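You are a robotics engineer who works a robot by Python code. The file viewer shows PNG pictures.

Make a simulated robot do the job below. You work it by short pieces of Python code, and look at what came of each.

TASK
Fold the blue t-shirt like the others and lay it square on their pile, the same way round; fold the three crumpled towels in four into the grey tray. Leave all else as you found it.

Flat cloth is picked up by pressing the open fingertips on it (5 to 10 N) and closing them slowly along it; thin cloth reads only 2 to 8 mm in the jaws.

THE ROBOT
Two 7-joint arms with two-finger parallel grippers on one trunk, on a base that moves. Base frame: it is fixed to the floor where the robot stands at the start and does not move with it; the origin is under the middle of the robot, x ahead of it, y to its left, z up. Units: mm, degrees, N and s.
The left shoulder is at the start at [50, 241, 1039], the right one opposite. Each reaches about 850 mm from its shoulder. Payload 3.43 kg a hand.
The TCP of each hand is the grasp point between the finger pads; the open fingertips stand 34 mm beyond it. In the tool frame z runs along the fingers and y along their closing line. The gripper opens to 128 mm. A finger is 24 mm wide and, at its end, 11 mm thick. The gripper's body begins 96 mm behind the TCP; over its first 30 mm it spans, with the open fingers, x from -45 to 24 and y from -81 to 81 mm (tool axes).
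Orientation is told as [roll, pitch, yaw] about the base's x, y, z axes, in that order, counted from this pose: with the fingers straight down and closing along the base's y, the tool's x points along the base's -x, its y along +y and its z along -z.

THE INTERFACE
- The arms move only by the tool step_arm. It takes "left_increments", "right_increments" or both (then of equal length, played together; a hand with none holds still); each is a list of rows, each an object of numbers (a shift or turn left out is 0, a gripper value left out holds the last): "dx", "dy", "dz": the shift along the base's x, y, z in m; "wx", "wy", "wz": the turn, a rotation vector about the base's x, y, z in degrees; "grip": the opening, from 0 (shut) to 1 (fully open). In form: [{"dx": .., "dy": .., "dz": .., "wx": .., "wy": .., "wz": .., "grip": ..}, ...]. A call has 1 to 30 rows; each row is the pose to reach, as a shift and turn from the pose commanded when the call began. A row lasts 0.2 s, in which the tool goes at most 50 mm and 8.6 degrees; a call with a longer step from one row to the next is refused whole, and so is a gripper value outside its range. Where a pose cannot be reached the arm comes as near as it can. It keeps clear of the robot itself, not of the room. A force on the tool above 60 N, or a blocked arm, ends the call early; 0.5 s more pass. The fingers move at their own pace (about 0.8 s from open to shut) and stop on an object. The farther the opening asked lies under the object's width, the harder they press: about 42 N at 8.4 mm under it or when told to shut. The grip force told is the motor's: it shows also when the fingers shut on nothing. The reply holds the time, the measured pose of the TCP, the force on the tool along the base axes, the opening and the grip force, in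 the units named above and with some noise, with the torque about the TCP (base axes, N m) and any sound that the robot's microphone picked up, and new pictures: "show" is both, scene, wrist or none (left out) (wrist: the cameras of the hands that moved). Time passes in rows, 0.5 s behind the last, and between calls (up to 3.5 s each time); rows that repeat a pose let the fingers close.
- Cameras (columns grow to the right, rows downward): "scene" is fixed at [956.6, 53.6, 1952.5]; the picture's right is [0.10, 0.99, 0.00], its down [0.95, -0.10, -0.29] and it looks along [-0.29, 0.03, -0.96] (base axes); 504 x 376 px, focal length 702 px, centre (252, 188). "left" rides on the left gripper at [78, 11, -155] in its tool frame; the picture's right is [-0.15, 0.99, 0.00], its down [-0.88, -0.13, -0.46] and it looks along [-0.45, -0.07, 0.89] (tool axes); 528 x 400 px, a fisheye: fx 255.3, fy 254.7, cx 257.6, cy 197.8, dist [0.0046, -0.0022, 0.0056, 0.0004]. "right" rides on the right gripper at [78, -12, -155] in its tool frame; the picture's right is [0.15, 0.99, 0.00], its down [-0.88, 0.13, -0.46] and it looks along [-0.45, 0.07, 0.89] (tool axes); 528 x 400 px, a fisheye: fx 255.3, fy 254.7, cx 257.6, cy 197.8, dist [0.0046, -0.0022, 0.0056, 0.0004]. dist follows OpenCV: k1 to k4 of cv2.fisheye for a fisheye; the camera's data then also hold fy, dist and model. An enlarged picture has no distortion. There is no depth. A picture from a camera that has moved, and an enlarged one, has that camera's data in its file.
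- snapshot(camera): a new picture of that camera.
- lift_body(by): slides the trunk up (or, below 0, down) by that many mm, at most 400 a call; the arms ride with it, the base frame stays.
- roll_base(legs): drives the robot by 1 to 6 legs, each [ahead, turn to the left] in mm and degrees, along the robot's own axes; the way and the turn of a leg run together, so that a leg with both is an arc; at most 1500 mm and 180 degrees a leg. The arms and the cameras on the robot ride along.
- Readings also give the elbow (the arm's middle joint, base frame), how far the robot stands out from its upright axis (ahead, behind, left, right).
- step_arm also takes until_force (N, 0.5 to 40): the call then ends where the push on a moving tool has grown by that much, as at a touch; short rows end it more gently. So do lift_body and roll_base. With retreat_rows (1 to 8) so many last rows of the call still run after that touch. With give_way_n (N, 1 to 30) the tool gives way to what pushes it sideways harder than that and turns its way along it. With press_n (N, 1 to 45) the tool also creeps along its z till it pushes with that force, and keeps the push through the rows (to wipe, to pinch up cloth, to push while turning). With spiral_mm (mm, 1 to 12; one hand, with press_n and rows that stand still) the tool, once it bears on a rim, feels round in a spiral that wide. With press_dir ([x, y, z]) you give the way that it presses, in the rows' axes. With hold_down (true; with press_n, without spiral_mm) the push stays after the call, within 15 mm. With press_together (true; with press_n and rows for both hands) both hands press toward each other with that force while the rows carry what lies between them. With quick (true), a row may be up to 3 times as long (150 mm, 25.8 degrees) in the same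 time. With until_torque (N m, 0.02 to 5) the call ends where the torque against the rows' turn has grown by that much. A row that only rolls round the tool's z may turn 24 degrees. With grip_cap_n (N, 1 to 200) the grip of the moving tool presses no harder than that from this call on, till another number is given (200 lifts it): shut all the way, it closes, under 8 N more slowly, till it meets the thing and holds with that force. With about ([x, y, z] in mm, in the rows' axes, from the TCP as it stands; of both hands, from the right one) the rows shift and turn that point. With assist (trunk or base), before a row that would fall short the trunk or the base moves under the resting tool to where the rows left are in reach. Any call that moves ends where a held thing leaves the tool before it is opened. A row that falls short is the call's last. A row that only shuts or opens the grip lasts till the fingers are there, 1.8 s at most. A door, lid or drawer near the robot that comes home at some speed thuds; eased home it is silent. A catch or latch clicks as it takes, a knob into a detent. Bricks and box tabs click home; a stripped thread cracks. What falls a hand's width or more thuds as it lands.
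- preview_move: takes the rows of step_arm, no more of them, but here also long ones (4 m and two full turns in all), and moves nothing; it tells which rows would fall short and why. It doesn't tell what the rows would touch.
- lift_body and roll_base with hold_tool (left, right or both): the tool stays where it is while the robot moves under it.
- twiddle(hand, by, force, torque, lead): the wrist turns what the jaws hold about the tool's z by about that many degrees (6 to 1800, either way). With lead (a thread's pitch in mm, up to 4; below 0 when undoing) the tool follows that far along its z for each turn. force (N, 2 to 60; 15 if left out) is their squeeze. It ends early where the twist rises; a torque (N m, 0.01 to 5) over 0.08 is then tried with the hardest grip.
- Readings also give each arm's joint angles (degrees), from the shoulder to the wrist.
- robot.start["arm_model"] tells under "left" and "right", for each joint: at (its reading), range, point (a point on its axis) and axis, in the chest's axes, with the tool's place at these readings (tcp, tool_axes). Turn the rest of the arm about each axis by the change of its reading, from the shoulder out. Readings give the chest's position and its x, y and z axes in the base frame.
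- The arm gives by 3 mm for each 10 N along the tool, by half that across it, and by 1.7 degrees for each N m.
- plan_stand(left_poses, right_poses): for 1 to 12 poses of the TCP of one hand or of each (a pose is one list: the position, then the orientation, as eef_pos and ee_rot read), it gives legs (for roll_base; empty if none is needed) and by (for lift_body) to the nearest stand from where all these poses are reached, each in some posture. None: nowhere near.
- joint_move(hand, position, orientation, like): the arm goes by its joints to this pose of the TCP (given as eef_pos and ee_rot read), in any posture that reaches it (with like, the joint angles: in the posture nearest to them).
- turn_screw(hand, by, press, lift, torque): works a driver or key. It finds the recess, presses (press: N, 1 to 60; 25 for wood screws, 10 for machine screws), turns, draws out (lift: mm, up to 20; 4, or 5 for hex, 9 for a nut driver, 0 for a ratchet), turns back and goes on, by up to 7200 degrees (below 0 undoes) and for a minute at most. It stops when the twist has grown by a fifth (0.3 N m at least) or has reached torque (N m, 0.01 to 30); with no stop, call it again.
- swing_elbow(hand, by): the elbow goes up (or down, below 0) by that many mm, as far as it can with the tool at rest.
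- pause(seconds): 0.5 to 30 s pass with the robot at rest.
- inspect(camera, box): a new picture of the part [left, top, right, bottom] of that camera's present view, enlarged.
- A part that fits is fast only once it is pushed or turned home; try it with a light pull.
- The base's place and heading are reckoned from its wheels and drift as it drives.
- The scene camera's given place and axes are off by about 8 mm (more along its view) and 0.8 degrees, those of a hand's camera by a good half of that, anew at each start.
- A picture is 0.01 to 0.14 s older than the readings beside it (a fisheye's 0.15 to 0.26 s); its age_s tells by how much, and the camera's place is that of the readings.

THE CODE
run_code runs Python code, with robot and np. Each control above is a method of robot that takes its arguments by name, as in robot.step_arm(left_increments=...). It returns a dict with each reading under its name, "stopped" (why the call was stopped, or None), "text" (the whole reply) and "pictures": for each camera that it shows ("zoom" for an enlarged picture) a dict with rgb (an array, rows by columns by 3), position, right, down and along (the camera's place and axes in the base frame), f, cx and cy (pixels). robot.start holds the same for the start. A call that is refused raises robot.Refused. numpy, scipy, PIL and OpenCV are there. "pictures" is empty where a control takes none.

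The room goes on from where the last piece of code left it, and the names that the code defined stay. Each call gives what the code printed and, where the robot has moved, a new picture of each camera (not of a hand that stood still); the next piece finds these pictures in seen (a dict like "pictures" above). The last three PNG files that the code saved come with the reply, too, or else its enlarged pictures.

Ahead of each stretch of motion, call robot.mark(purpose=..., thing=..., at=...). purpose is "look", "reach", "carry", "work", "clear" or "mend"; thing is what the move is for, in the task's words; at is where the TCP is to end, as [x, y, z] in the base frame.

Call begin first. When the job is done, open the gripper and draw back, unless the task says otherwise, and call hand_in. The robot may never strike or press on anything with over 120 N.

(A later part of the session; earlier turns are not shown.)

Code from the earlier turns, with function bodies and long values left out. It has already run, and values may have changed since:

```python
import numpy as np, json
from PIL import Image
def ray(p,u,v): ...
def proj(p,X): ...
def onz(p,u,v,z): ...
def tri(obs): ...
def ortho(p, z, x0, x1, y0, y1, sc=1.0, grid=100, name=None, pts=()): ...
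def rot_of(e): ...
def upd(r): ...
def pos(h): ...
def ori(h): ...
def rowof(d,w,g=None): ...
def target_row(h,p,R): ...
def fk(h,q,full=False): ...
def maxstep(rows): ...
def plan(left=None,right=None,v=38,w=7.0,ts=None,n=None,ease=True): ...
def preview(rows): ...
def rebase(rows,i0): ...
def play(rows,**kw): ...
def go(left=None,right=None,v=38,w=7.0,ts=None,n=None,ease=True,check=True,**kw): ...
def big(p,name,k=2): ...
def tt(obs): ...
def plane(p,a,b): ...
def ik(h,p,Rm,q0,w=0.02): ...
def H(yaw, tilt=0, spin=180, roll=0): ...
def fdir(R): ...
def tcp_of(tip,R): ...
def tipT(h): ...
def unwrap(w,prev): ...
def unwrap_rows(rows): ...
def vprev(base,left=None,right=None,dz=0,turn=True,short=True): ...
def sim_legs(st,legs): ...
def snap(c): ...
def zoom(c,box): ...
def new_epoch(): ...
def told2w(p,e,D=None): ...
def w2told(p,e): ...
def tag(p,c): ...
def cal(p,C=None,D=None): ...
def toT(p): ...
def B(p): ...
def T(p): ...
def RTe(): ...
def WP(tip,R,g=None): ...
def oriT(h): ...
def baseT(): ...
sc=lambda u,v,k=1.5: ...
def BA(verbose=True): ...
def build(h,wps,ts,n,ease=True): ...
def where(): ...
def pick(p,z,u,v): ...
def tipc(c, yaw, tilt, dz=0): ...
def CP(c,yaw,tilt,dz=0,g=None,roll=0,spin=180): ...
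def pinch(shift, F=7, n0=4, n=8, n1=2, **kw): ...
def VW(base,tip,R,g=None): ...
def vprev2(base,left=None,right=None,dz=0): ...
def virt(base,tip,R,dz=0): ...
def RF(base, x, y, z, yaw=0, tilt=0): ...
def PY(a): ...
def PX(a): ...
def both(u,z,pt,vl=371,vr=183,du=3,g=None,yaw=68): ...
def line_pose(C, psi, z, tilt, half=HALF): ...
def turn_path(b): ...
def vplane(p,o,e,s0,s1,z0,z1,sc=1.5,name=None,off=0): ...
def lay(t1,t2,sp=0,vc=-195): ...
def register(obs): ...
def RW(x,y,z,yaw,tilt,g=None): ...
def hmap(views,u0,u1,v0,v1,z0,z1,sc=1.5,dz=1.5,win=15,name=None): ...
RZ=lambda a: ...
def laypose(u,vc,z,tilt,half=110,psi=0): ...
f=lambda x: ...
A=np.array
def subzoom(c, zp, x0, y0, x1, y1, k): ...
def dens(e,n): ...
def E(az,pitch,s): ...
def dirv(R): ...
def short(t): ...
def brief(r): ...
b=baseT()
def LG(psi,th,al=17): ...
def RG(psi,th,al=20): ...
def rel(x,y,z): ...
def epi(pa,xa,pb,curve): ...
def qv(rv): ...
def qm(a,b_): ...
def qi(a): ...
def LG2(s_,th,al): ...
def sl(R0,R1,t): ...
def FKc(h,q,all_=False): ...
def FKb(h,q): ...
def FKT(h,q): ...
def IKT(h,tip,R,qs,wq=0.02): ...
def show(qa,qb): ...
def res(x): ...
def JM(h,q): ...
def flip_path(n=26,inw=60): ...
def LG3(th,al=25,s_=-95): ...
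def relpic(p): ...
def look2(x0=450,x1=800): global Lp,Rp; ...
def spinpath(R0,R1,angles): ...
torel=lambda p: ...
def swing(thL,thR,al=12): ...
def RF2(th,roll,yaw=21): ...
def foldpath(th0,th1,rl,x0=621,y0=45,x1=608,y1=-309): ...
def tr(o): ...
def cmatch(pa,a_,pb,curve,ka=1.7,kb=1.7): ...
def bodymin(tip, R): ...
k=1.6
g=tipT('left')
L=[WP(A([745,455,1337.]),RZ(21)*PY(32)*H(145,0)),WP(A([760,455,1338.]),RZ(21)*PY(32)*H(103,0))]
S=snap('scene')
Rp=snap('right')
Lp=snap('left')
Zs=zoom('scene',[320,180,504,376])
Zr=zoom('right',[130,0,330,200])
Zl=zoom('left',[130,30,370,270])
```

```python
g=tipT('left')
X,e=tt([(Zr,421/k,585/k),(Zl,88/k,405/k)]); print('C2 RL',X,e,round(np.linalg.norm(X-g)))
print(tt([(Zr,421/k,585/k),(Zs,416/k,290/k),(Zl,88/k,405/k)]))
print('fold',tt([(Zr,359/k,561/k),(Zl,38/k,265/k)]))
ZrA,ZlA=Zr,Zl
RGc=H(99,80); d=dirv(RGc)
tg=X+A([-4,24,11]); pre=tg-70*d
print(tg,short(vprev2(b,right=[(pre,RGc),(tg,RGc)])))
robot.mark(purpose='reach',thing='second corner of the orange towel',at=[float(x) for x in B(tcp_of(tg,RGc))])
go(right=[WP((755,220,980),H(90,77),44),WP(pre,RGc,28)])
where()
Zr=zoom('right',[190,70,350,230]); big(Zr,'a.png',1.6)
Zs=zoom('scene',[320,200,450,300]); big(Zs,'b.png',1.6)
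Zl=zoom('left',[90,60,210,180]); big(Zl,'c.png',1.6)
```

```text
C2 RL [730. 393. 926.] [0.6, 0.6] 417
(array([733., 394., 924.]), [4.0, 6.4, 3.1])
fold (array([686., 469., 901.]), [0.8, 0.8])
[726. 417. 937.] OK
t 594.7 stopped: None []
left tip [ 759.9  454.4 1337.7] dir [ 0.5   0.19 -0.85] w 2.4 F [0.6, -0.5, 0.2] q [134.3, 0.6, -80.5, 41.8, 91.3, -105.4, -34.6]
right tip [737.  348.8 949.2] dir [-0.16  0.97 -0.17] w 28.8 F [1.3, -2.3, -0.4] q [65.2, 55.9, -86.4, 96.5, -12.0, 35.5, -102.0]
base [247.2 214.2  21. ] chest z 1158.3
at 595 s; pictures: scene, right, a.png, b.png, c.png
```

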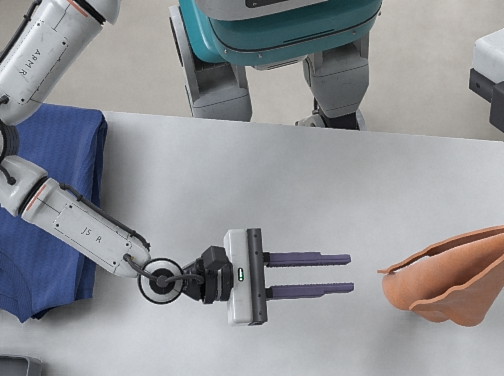

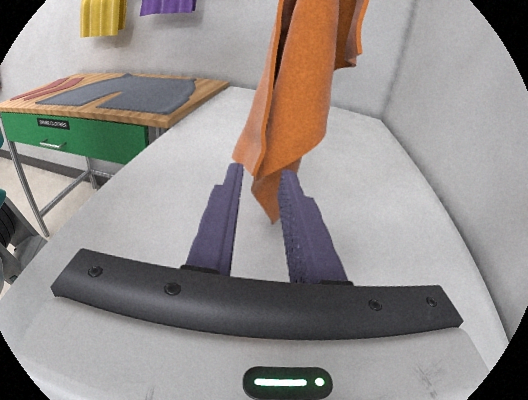

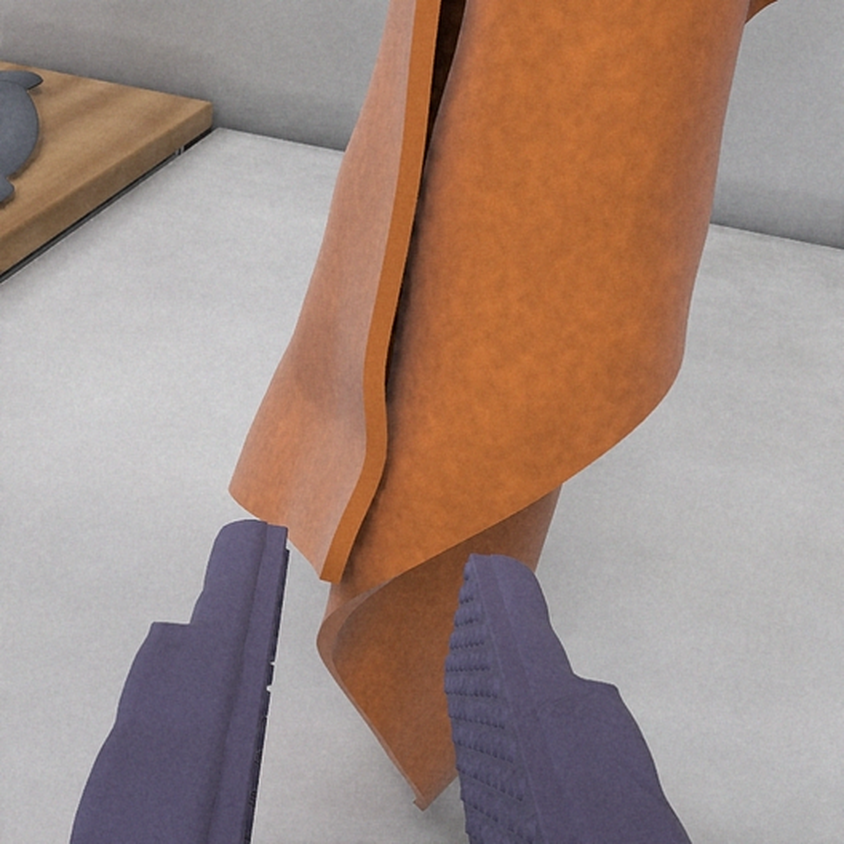

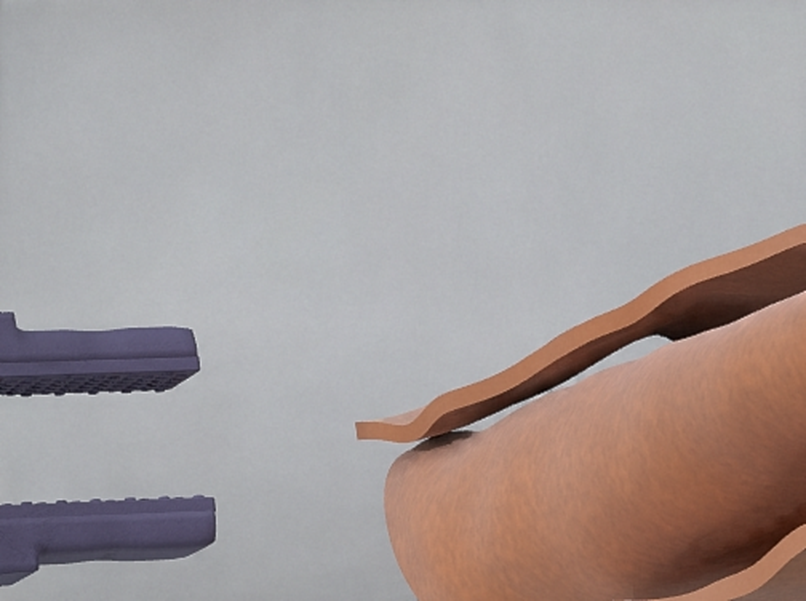

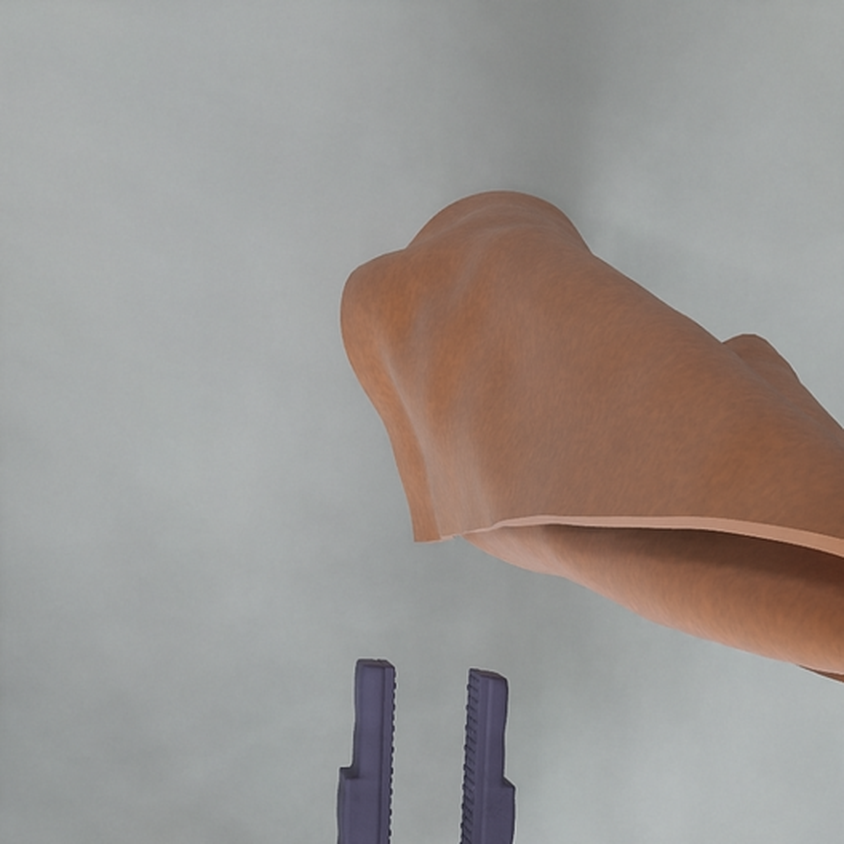

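```python
X,e=tt([(Zr,331/k,581/k),(Zl,415/k,541/k)]); print(X,e)
X2,e=tt([(Zr,331/k,581/k),(ZrA,421/k,585/k)]); print(X2,e)
print('edge 25 up',cmatch(Zr,(375,440),Zl,[(415,541),(450,538),(490,527),(540,520),(620,520)],1.6,1.6))
RG2=H(104,82); d=dirv(RG2); lat=A([np.cos(np.radians(14)),np.sin(np.radians(14)),0])
c=A(X,float)+[0,0,11]
w1=c+7*d-5*lat; w2=c+12*d-24*lat; w3=c+27*d-27*lat
go(right=[WP(c-14*d-4*lat,RG2,28),WP(w1,RG2,28),WP(w2,RG2,28),WP(w3,RG2,28)],v=11)
where()
Zr=zoom('right',[190,90,350,250]); big(Zr,'a.png',1.5)
Zs=zoom('scene',[330,210,450,300]); big(Zs,'b.png',1.5)
Zl=zoom('left',[90,60,210,180]); big(Zl,'c.png',1.5)
```

```text
[726. 393. 925.] [0.1, 0.1]
[730. 369. 939.] [0.5, 0.5]
edge 25 up (array([730., 401., 954.]), np.float64(0.1), (440, 539))
t 597.7 stopped: None []
left tip [ 759.8  454.5 1337.7] dir [ 0.5   0.19 -0.85] w 2.4 F [0.7, 0.2, 0.4] q [134.4, 0.5, -80.5, 41.4, 91.3, -105.4, -34.7]
right tip [693.1 412.6 932.2] dir [-0.24  0.96 -0.13] w 28.8 F [2.0, -2.2, 0.1] q [62.6, 45.5, -86.8, 94.1, -11.7, 32.5, -105.9]
base [247.2 214.2  21. ] chest z 1157.6
at 599 s; pictures: scene, right, a.png, b.png, c.png
```

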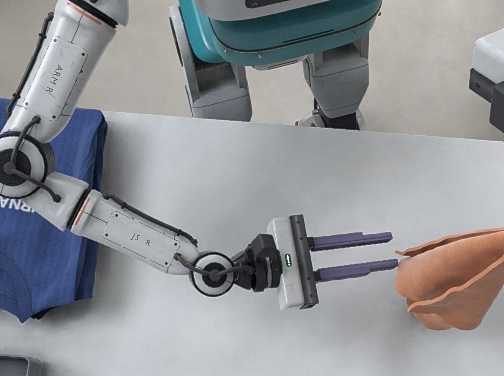

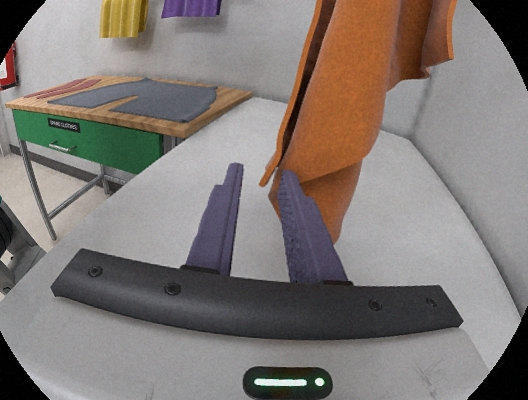

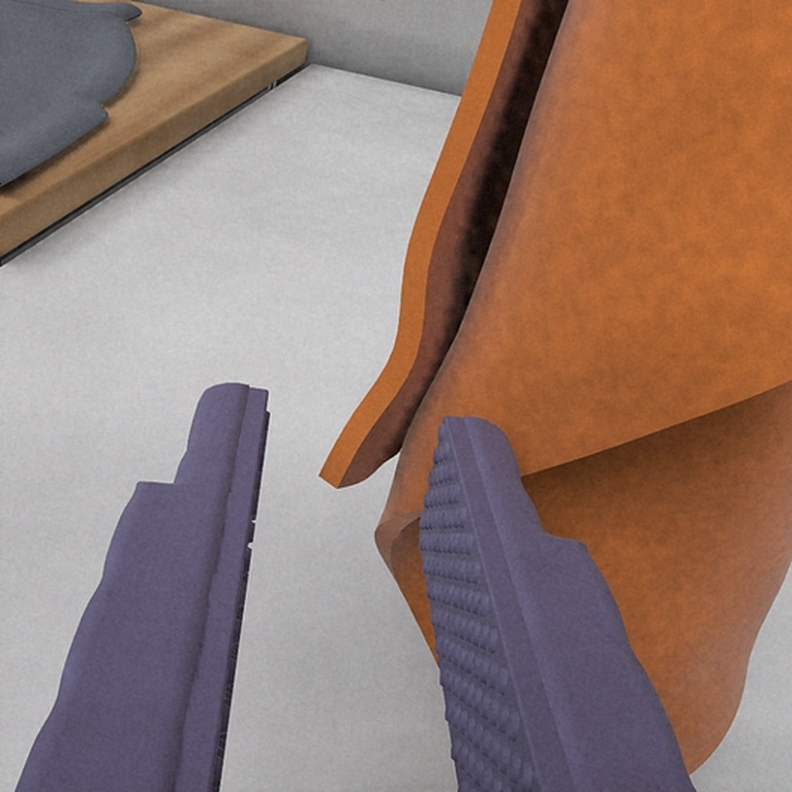

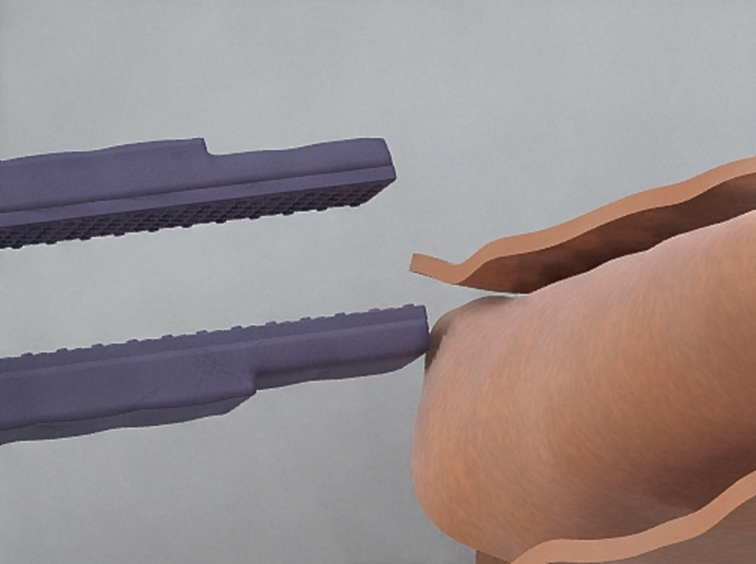

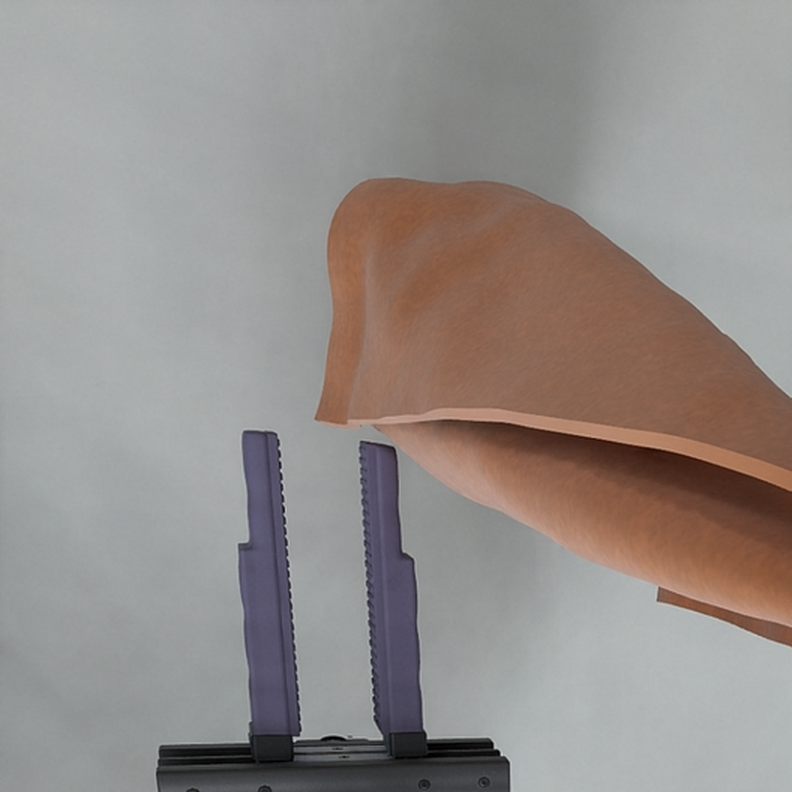

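```python
RG3=H(100,84); d=dirv(RG3)
p0=tipT('right')
go(right=[WP(p0-26*dirv(RG2)+[8,0,8],RG2,28),WP(A([728,365,1010.]),RG3,30),WP(A([730,378,1085.]),RG3,30)],v=24)
where()
```

```text
t 601.7 stopped: None []
left tip [ 759.9  454.5 1337.7] dir [ 0.5   0.19 -0.85] w 2.4 F [0.7, 0.1, 0.5] q [134.4, 0.6, -80.5, 41.7, 91.3, -105.4, -34.6]
right tip [ 730.   377.8 1084.7] dir [-0.17  0.98 -0.11] w 28.8 F [2.3, -3.3, -3.7] q [81.5, 55.9, -87.1, 103.0, -12.4, 32.1, -85.9]
base [247.2 214.2  21. ] chest z 1158.2
at 602 s; pictures: scene, right
```

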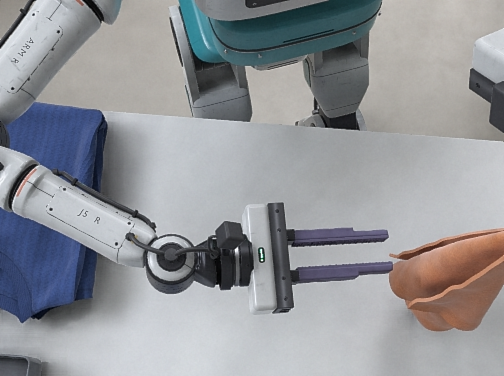

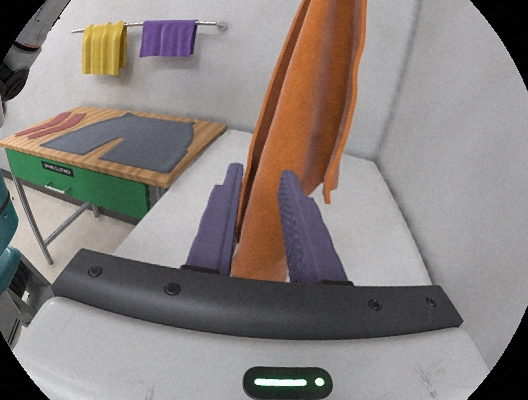

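```python
Zr=zoom('right',[170,60,370,260]); big(Zr,'a.png',1.6)
Zs=zoom('scene',[370,190,504,300]); big(Zs,'b.png',1.6)
Zl=zoom('left',[110,60,270,220]); big(Zl,'c.png',1.6)
```

```text
at 602 s; pictures: a.png, b.png, c.png
```

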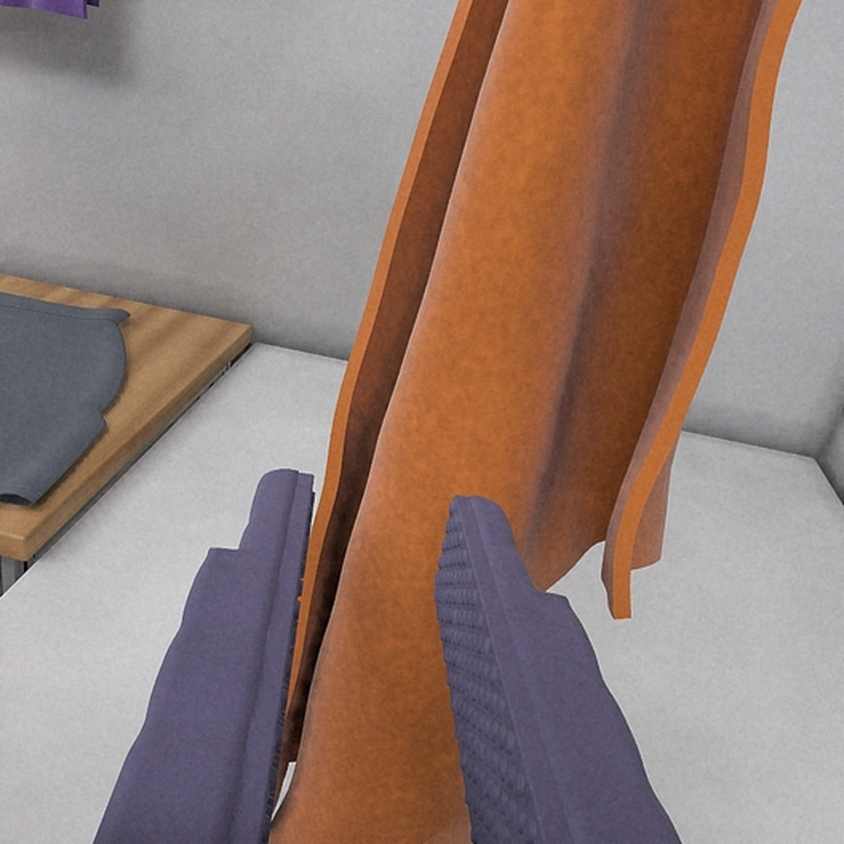

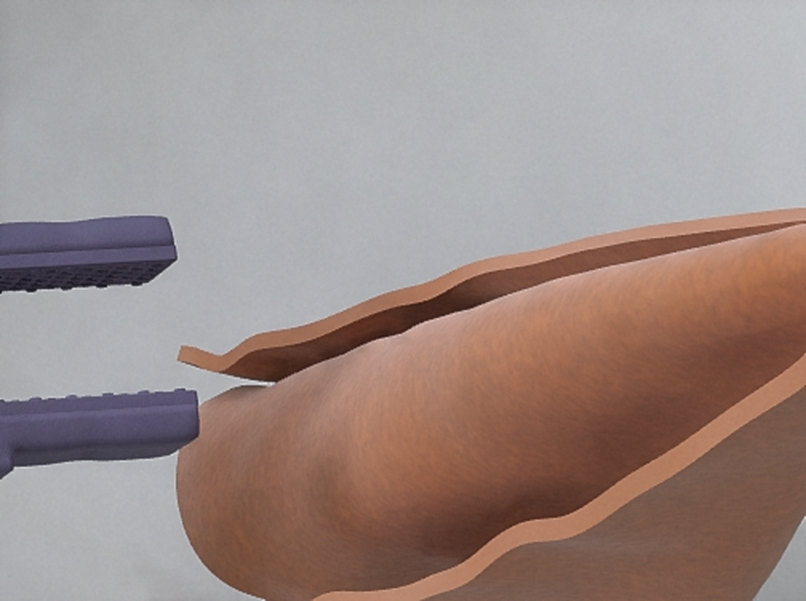

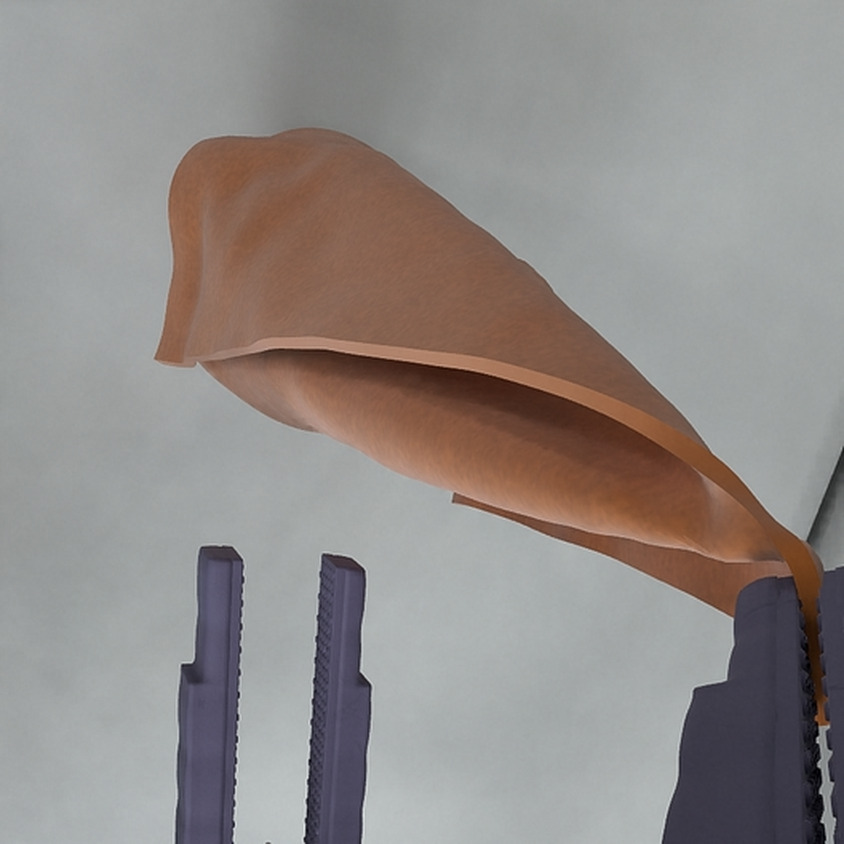

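```python
cl_=[(157,360),(190,360),(240,350),(280,343),(340,346),(420,355),(500,368),(580,392),(650,425),(720,470)]
P=toT(Zr)
for a_,t_ in [((470,0),(508,0)),((425,130),(468,130)),((385,255),(435,255)),((355,360),(406,360)),((335,440),(378,440)),((325,510),(358,510)),((308,590),(338,590)),((295,680),(315,680)),((285,760),(297,760))]:
    X,e,px=cmatch(Zr,a_,Zl,cl_,1.6,1.6); r=np.linalg.norm(X-P['position']); o,d2=ray(P,t_[0]/k,t_[1]/k)
    print(X,e,px,'gap to tube silhouette',round(np.linalg.norm(o+d2*r-X)))
print('corner',tt([(Zl,157/k,360/k),(Zs,180/k,353/k)]))
PL=toT(Zl)
for px,z in(((320,432),960),((420,482),1050),((520,512),1130),((620,538),1200),((235,395),940)): print('tube front',onz(PL,px[0]/k,px[1]/k,z).round(0))
```

```text
[ 722.  466. 1185.] 0.2 (396, 352) gap to tube silhouette 9
[ 718.  461. 1156.] 0.0 (349, 347) gap to tube silhouette 10
[ 713.  455. 1125.] 0.0 (306, 344) gap to tube silhouette 14
[ 711.  450. 1098.] 0.1 (276, 344) gap to tube silhouette 13
[ 709.  444. 1075.] 0.1 (254, 348) gap to tube silhouette 12
[ 710.  440. 1055.] 0.1 (245, 349) gap to tube silhouette 9
[ 709.  435. 1030.] 0.1 (228, 352) gap to tube silhouette 9
[ 710.  429. 1000.] 0.1 (215, 355) gap to tube silhouette 6
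[711. 424. 971.] 0.1 (206, 357) gap to tube silhouette 4
corner (array([704., 412., 918.]), [4.1, 4.1])
tube front [764. 406. 960.]
tube front [ 783.  412. 1050.]
tube front [ 792.  425. 1130.]
tube front [ 795.  438. 1200.]
tube front [730. 408. 940.]
at 602 s; pictures: none, as the robot has not moved
```

```python
RG4=H(87,84); d=dirv(RG4)
e1=A([701.5,452,1110.])
go(right=[WP(e1-42*d-[3,0,0],RG4,26),WP(e1-8*d,RG4,26),WP(e1+17*d,RG4,26)],v=15)
where()
Zr=zoom('right',[190,90,350,250]); big(Zr,'a.png',1.5)
Zl=zoom('left',[110,60,270,220]); big(Zl,'c.png',1.5)
```

```text
t 604.3 stopped: None []
left tip [ 759.9  454.6 1337.7] dir [ 0.5   0.19 -0.85] w 2.4 F [0.7, 0.2, 0.3] q [134.4, 0.6, -80.5, 41.7, 91.3, -105.4, -34.6]
right tip [ 701.9  469.2 1108.8] dir [ 0.05  0.99 -0.1 ] w 25.6 F [1.8, -4.0, -2.4] q [94.9, 43.8, -99.8, 114.6, -16.5, -4.4, -72.2]
base [247.2 214.2  21. ] chest z 1158.2
at 605 s; pictures: scene, right, a.png, c.png
```

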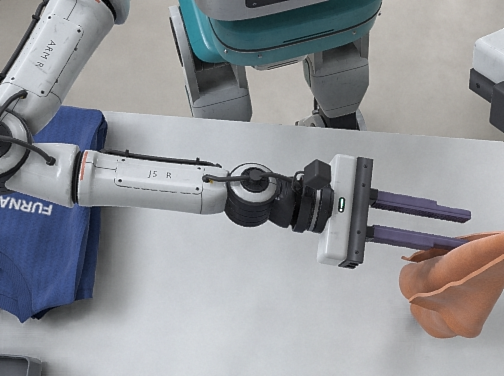

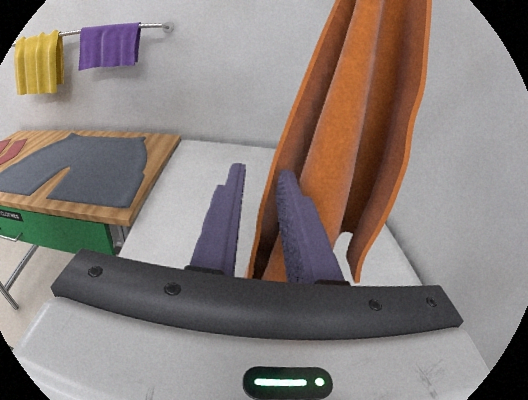

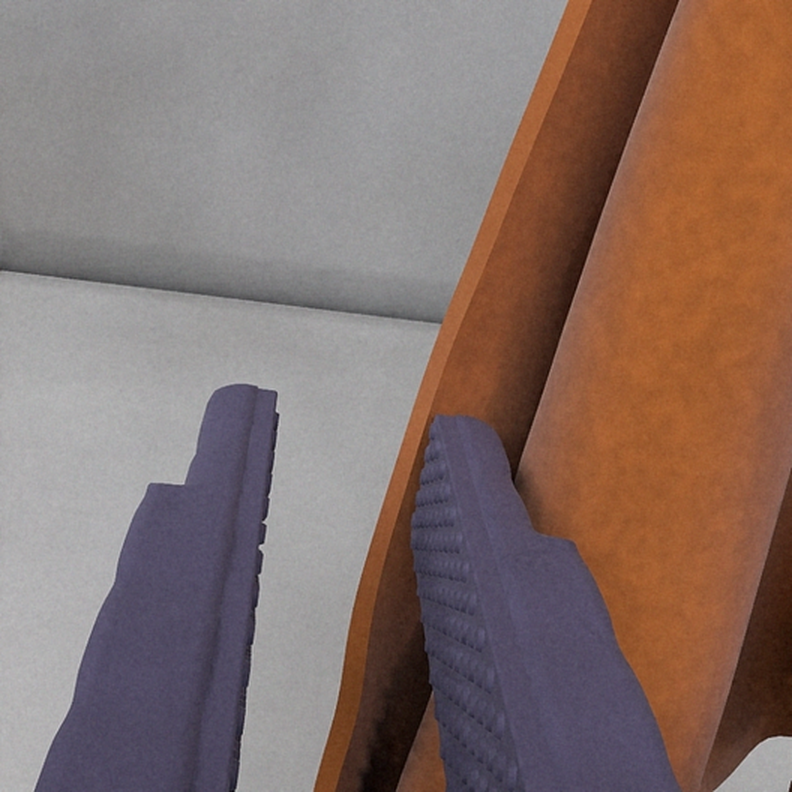

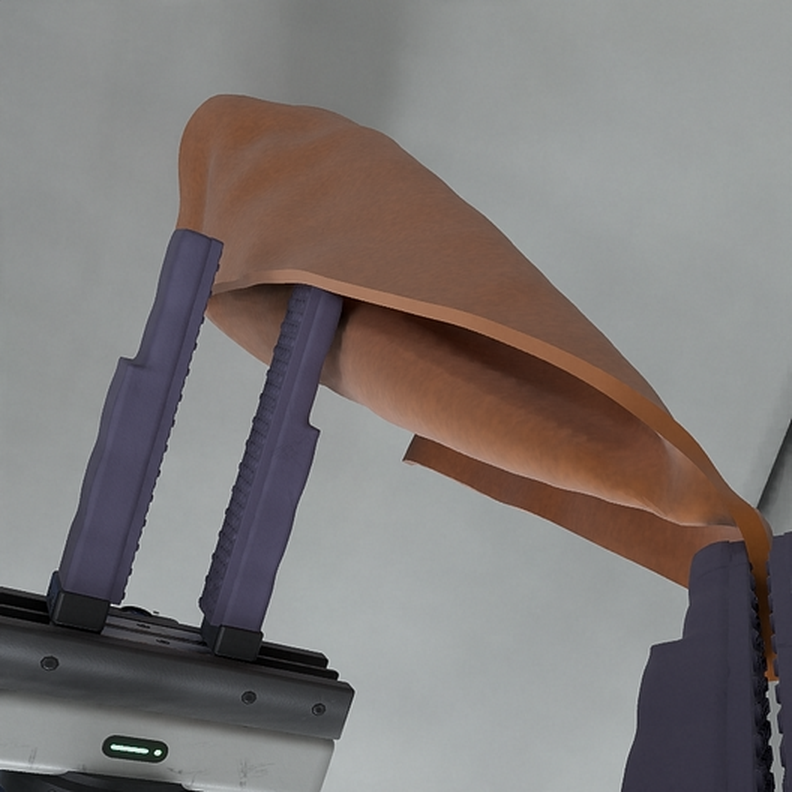

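```python
RG5=H(92,82)
go(right=[WP(A([697,465,1040.]),RG4,26),WP(A([692,457,985.]),RG5,26),WP(A([689,450,942.]),RG5,26)],v=17)
where()
Zr=zoom('right',[190,90,350,250]); big(Zr,'a.png',1.5)
Zs=zoom('scene',[350,200,470,300]); big(Zs,'b.png',1.5)
Zl=zoom('left',[90,50,210,170]); big(Zl,'c.png',1.5)
```

```text
t 610.9 stopped: None []
left tip [ 759.9  454.5 1337.7] dir [ 0.5   0.19 -0.85] w 2.4 F [0.7, 0.1, 0.3] q [134.4, 0.6, -80.5, 41.7, 91.3, -105.4, -34.6]
right tip [689.8 449.3 941.4] dir [-0.03  0.99 -0.14] w 25.6 F [0.2, -2.3, 0.7] q [56.4, 43.5, -80.9, 105.0, -32.3, 9.5, -86.2]
base [247.2 214.2  21. ] chest z 1158.2
at 611 s; pictures: scene, right, a.png, b.png, c.png
```

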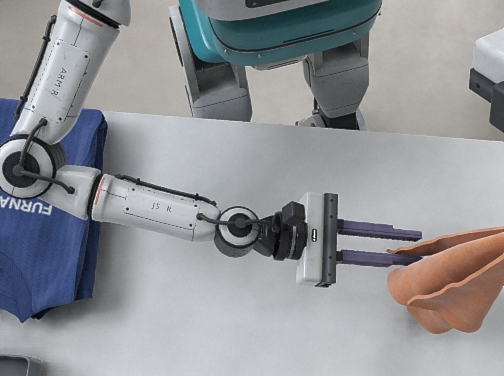

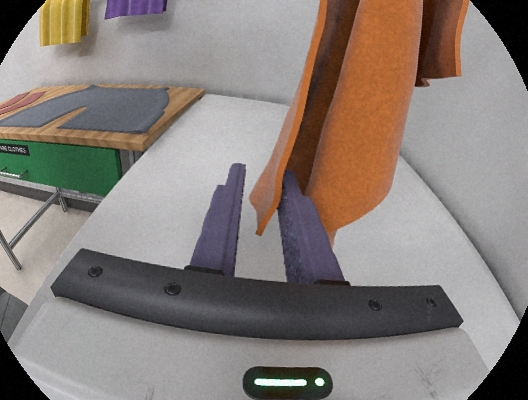

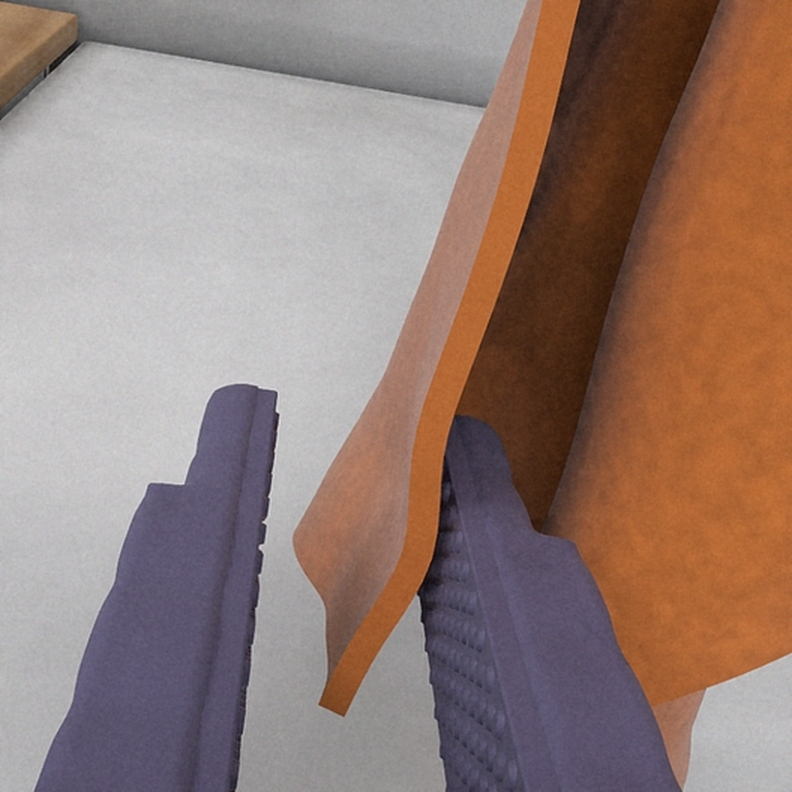

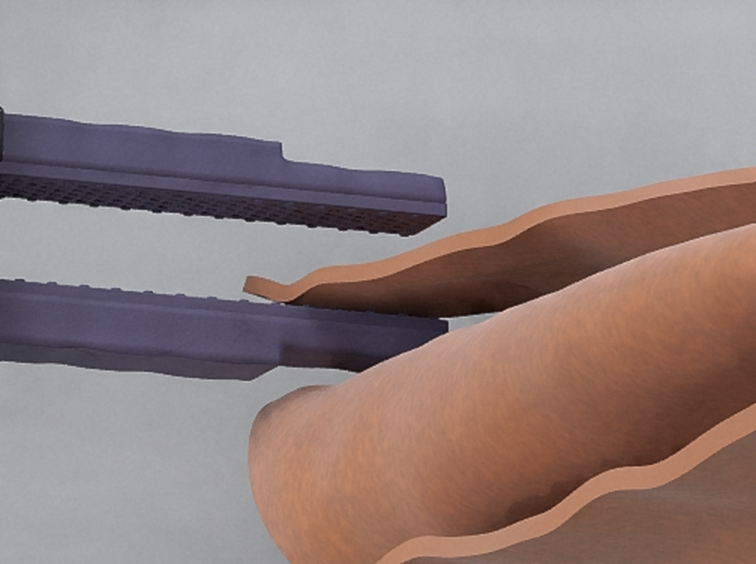

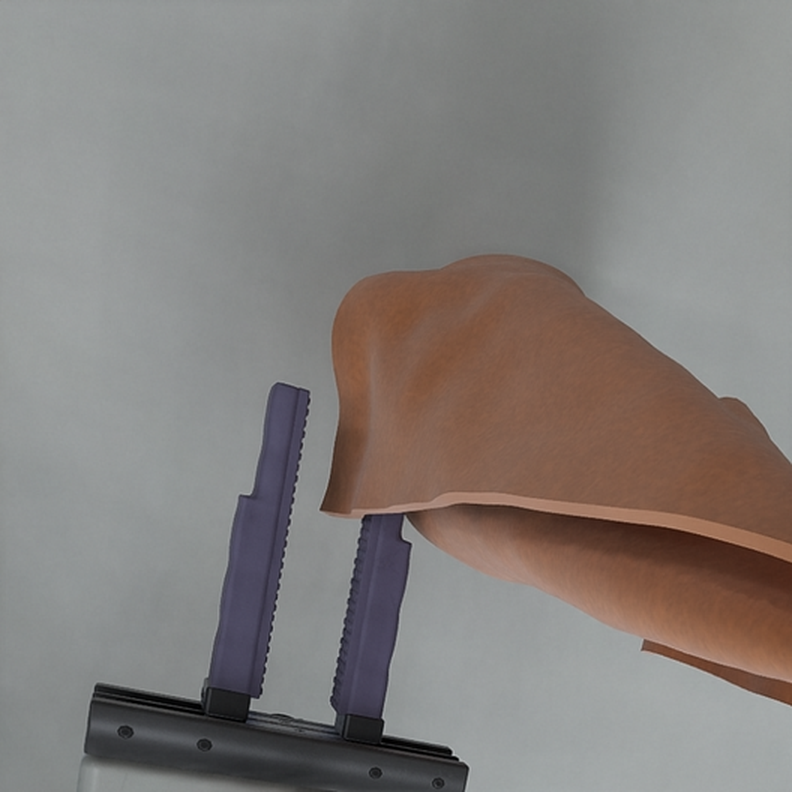

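```python
k=1.5
X,e=tt([(Zr,333/k,710/k),(Zl,321/k,512/k)]); print(X,e)
d=dirv(RG5); p0=tipT('right')
tg=A([692,X[1]+27,X[2]+10.])
go(right=[WP(tg,RG5,20),WP(tg,RG5,0)],ts=[0.55,1],n=6)
where()
Zr=zoom('right',[190,110,350,270]); big(Zr,'a.png',1.3)
Zl=zoom('left',[90,70,210,190]); big(Zl,'c.png',1.3)
print(torel(tipT('left')),torel(tipT('right')),np.linalg.norm(tipT('left')-tipT('right')))
```

```text
[694. 405. 924.] [0.4, 0.4]
t 618.1 stopped: None []
left tip [ 759.8  454.5 1337.7] dir [ 0.5   0.19 -0.85] w 2.4 F [0.9, 0.3, 0.2] q [134.4, 0.5, -80.5, 41.6, 91.3, -105.4, -34.6]
right tip [691.1 432.5 934.1] dir [-0.03  0.99 -0.14] w 4.4 F [1.8, -4.0, -1.9] q [53.0, 45.8, -78.4, 105.5, -28.5, 11.8, -91.3]
base [247.2 214.2  21. ] chest z 1158.0
[ 564.73320253   40.68202477 1337.70180563] [492.66674618  44.7810748  934.13328978] 409.9730763498687
at 618 s; pictures: scene, right, a.png, c.png
```

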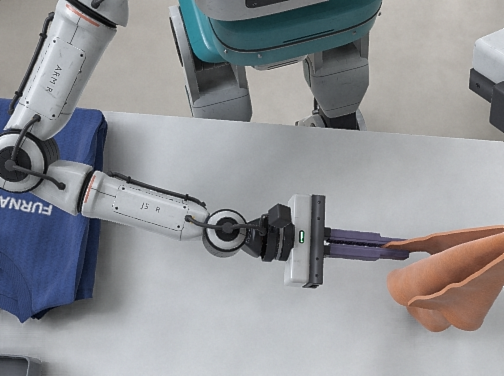

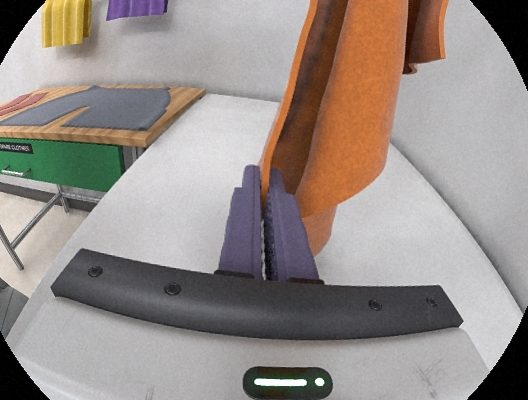

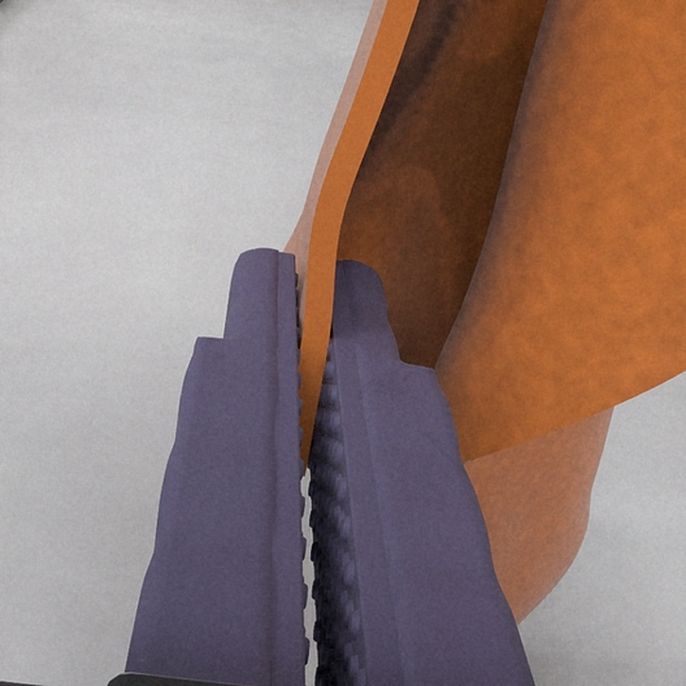

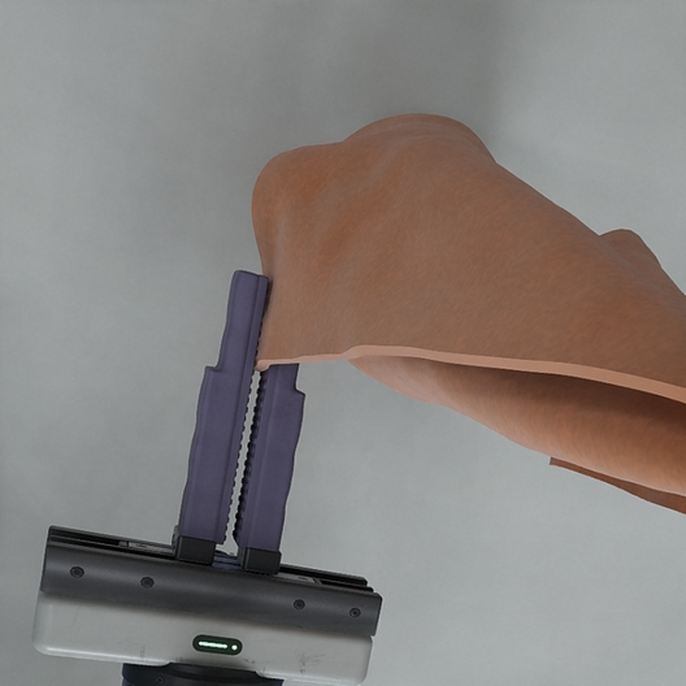

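```python
RLa=oriT('left'); RRa=oriT('right')
def swing2(yl1,thL,thR,alL=14,alR=12,x1=570):
    Ls=[];Rs=[]
    for s,phi,zl,r in ((0.18,14,1336,404),(0.38,36,1325,405),(0.6,57,1292,410),(0.82,75,1232,416),(1,87.5,1175,420)):
        xl=565+(x1-565)*s; yl=41+(yl1-41)*s
        Ls.append((rel(xl,yl,zl),RZ(21)*PY(32+(thL-32)*s)*H(103+167*min(1,s*1.15),alL*s*s)))
        xr=493+(x1-493)*min(1,s*1.4); rr=np.sqrt(r*r-(xr-xl)**2)
        Rs.append((rel(xr,yl-rr*np.sin(np.radians(phi)),zl-rr*np.cos(np.radians(phi))),sl(RRa,RG(21,thR,alR),s)))
    return Ls,Rs
path=[(545,1104),(515,1089),(535,1068),(580,1060),(625,1043),(680,1000),(713,955),(717,925),(665,915),(613,875),(585,834),(583,823)]
for yl1,thL,thR,alL,alR in((-25,34,34,14,12),(-25,38,38,20,8),(-45,38,38,20,8),(-10,34,34,14,12)):
    Ls,Rs=swing2(yl1,thL,thR,alL,alR)
    L2=[(rel(x-8,yl1,z+12),LG3(thL+(9 if z<900 else 0),alL,-90)) for x,z in path]; R2=[(rel(x,yl1-424,z),RG(21,thR+(9 if z<900 else 0),alR)) for x,z in path]
    print(yl1,thL,thR,short(vprev2(b,left=Ls+L2))[:150],'|',short(vprev2(b,right=Rs+R2))[:150])
for y1,rl in((-75,-35),(-75,-45),(-95,-45)):
    P=[(rel(615,-420,860),RF2(25,0)),(rel(615,-420,812),RF2(25,0)),(rel(615,-390,860),RF2(25,0)),(rel(615,-240,955),RF2(25,rl*0.4)),(rel(615,y1-25,870),RF2(25,rl*0.9)),(rel(615,y1,830),RF2(25,rl)),(rel(615,y1+50,835),RF2(25,rl*0.8))]
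    print(y1,rl,short(vprev2(b,right=[(rel(580,-430,900),RG(21,35,8)),(rel(600,-420,900),RZ(21)*PY(30)*H(45))]+P))[:200])
```

```text
-25 34 34 OK | OK
-25 38 38 OK | OK
-45 38 38 OK | OK
-10 34 34 OK | OK
-75 -35 OK
-75 -45 right hand would fall short: row 8, 9 (row 8: the arm would meet the robot's body; short by 42.0 mm and 4.0 degrees; no clear posture reaches the last pose from here; it does with the base 100.0 mm ah
-95 -45 right hand would fall short: row 8, 9 (row 8: the arm would meet the robot's body; short by 23.0 mm and 2.0 degrees; no clear posture reaches the last pose from here; it does with the base 100.0 mm ah
at 618 s; pictures: scene
```

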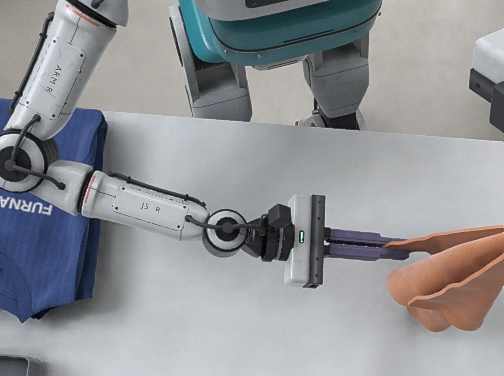

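```python
Ls,Rs=swing2(-25,34,34,14,12)
robot.mark(purpose='work',thing='orange towel',at=[float(x) for x in B(tcp_of(*Rs[-1]))])
go(left=[WP(*x) for x in Ls],right=[WP(*x) for x in Rs],v=34,w=7.3)
where()
```

```text
t 623.6 stopped: None []
left tip [ 788.2  395.  1175.2] dir [ 0.59 -0.03 -0.81] w 2.4 F [-1.8, -0.1, 1.1] q [116.0, 16.1, -81.0, 83.2, 87.3, -83.0, 155.8]
right tip [ 939.3    3.4 1156.6] dir [ 0.44  0.39 -0.81] w 4.4 F [3.7, -4.1, -1.6] q [115.6, 68.4, -83.1, 77.0, -80.9, 86.8, -82.3]
base [247.2 214.2  21. ] chest z 1156.8
at 624 s; pictures: scene, right, left
```

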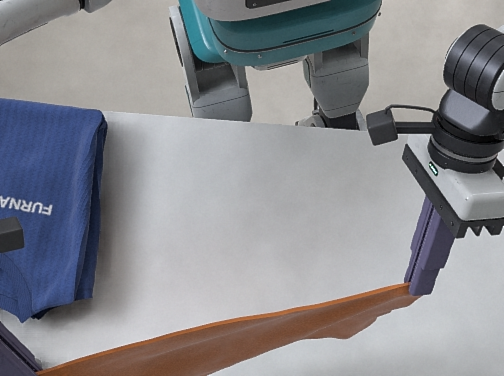

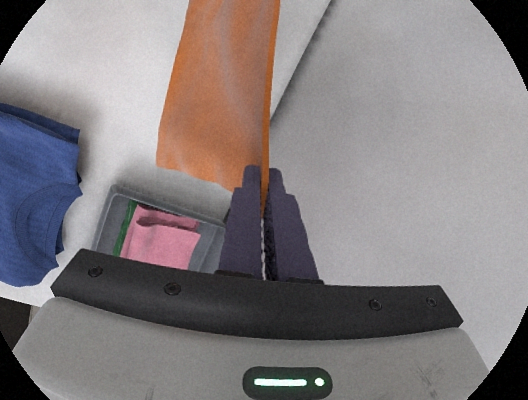

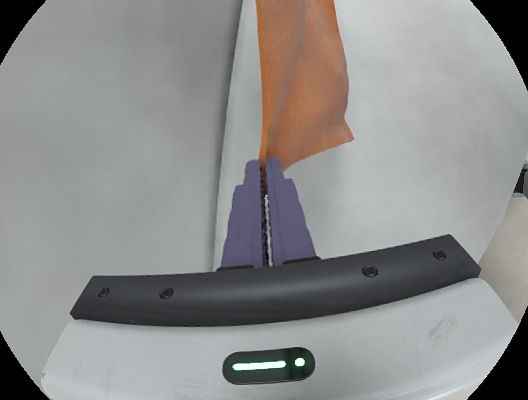

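```python
def look3(x0=480,x1=780,y0=-520,y1=60,z=804):
    global Lp,Rp,S
    S=snap('scene'); big(S,'a.png',2); Lp=snap('left'); Rp=snap('right')
    Image.fromarray(np.hstack([Lp['rgb'],Rp['rgb']])).resize((1584,600),Image.LANCZOS).save('b.png')
    a=[ortho(relpic(p_),z,x0,x1,y0,y1,1.7,50) for p_ in (Lp,Rp)]; Image.fromarray(np.vstack(a)).save('c.png')
look3()
print(torel(tipT('left')),torel(tipT('right')))
```

```text
[ 569.92799956  -25.09503799 1175.20826528] [ 570.63410909 -444.83697066 1156.58030253]
at 625 s; pictures: a.png, b.png, c.png
```

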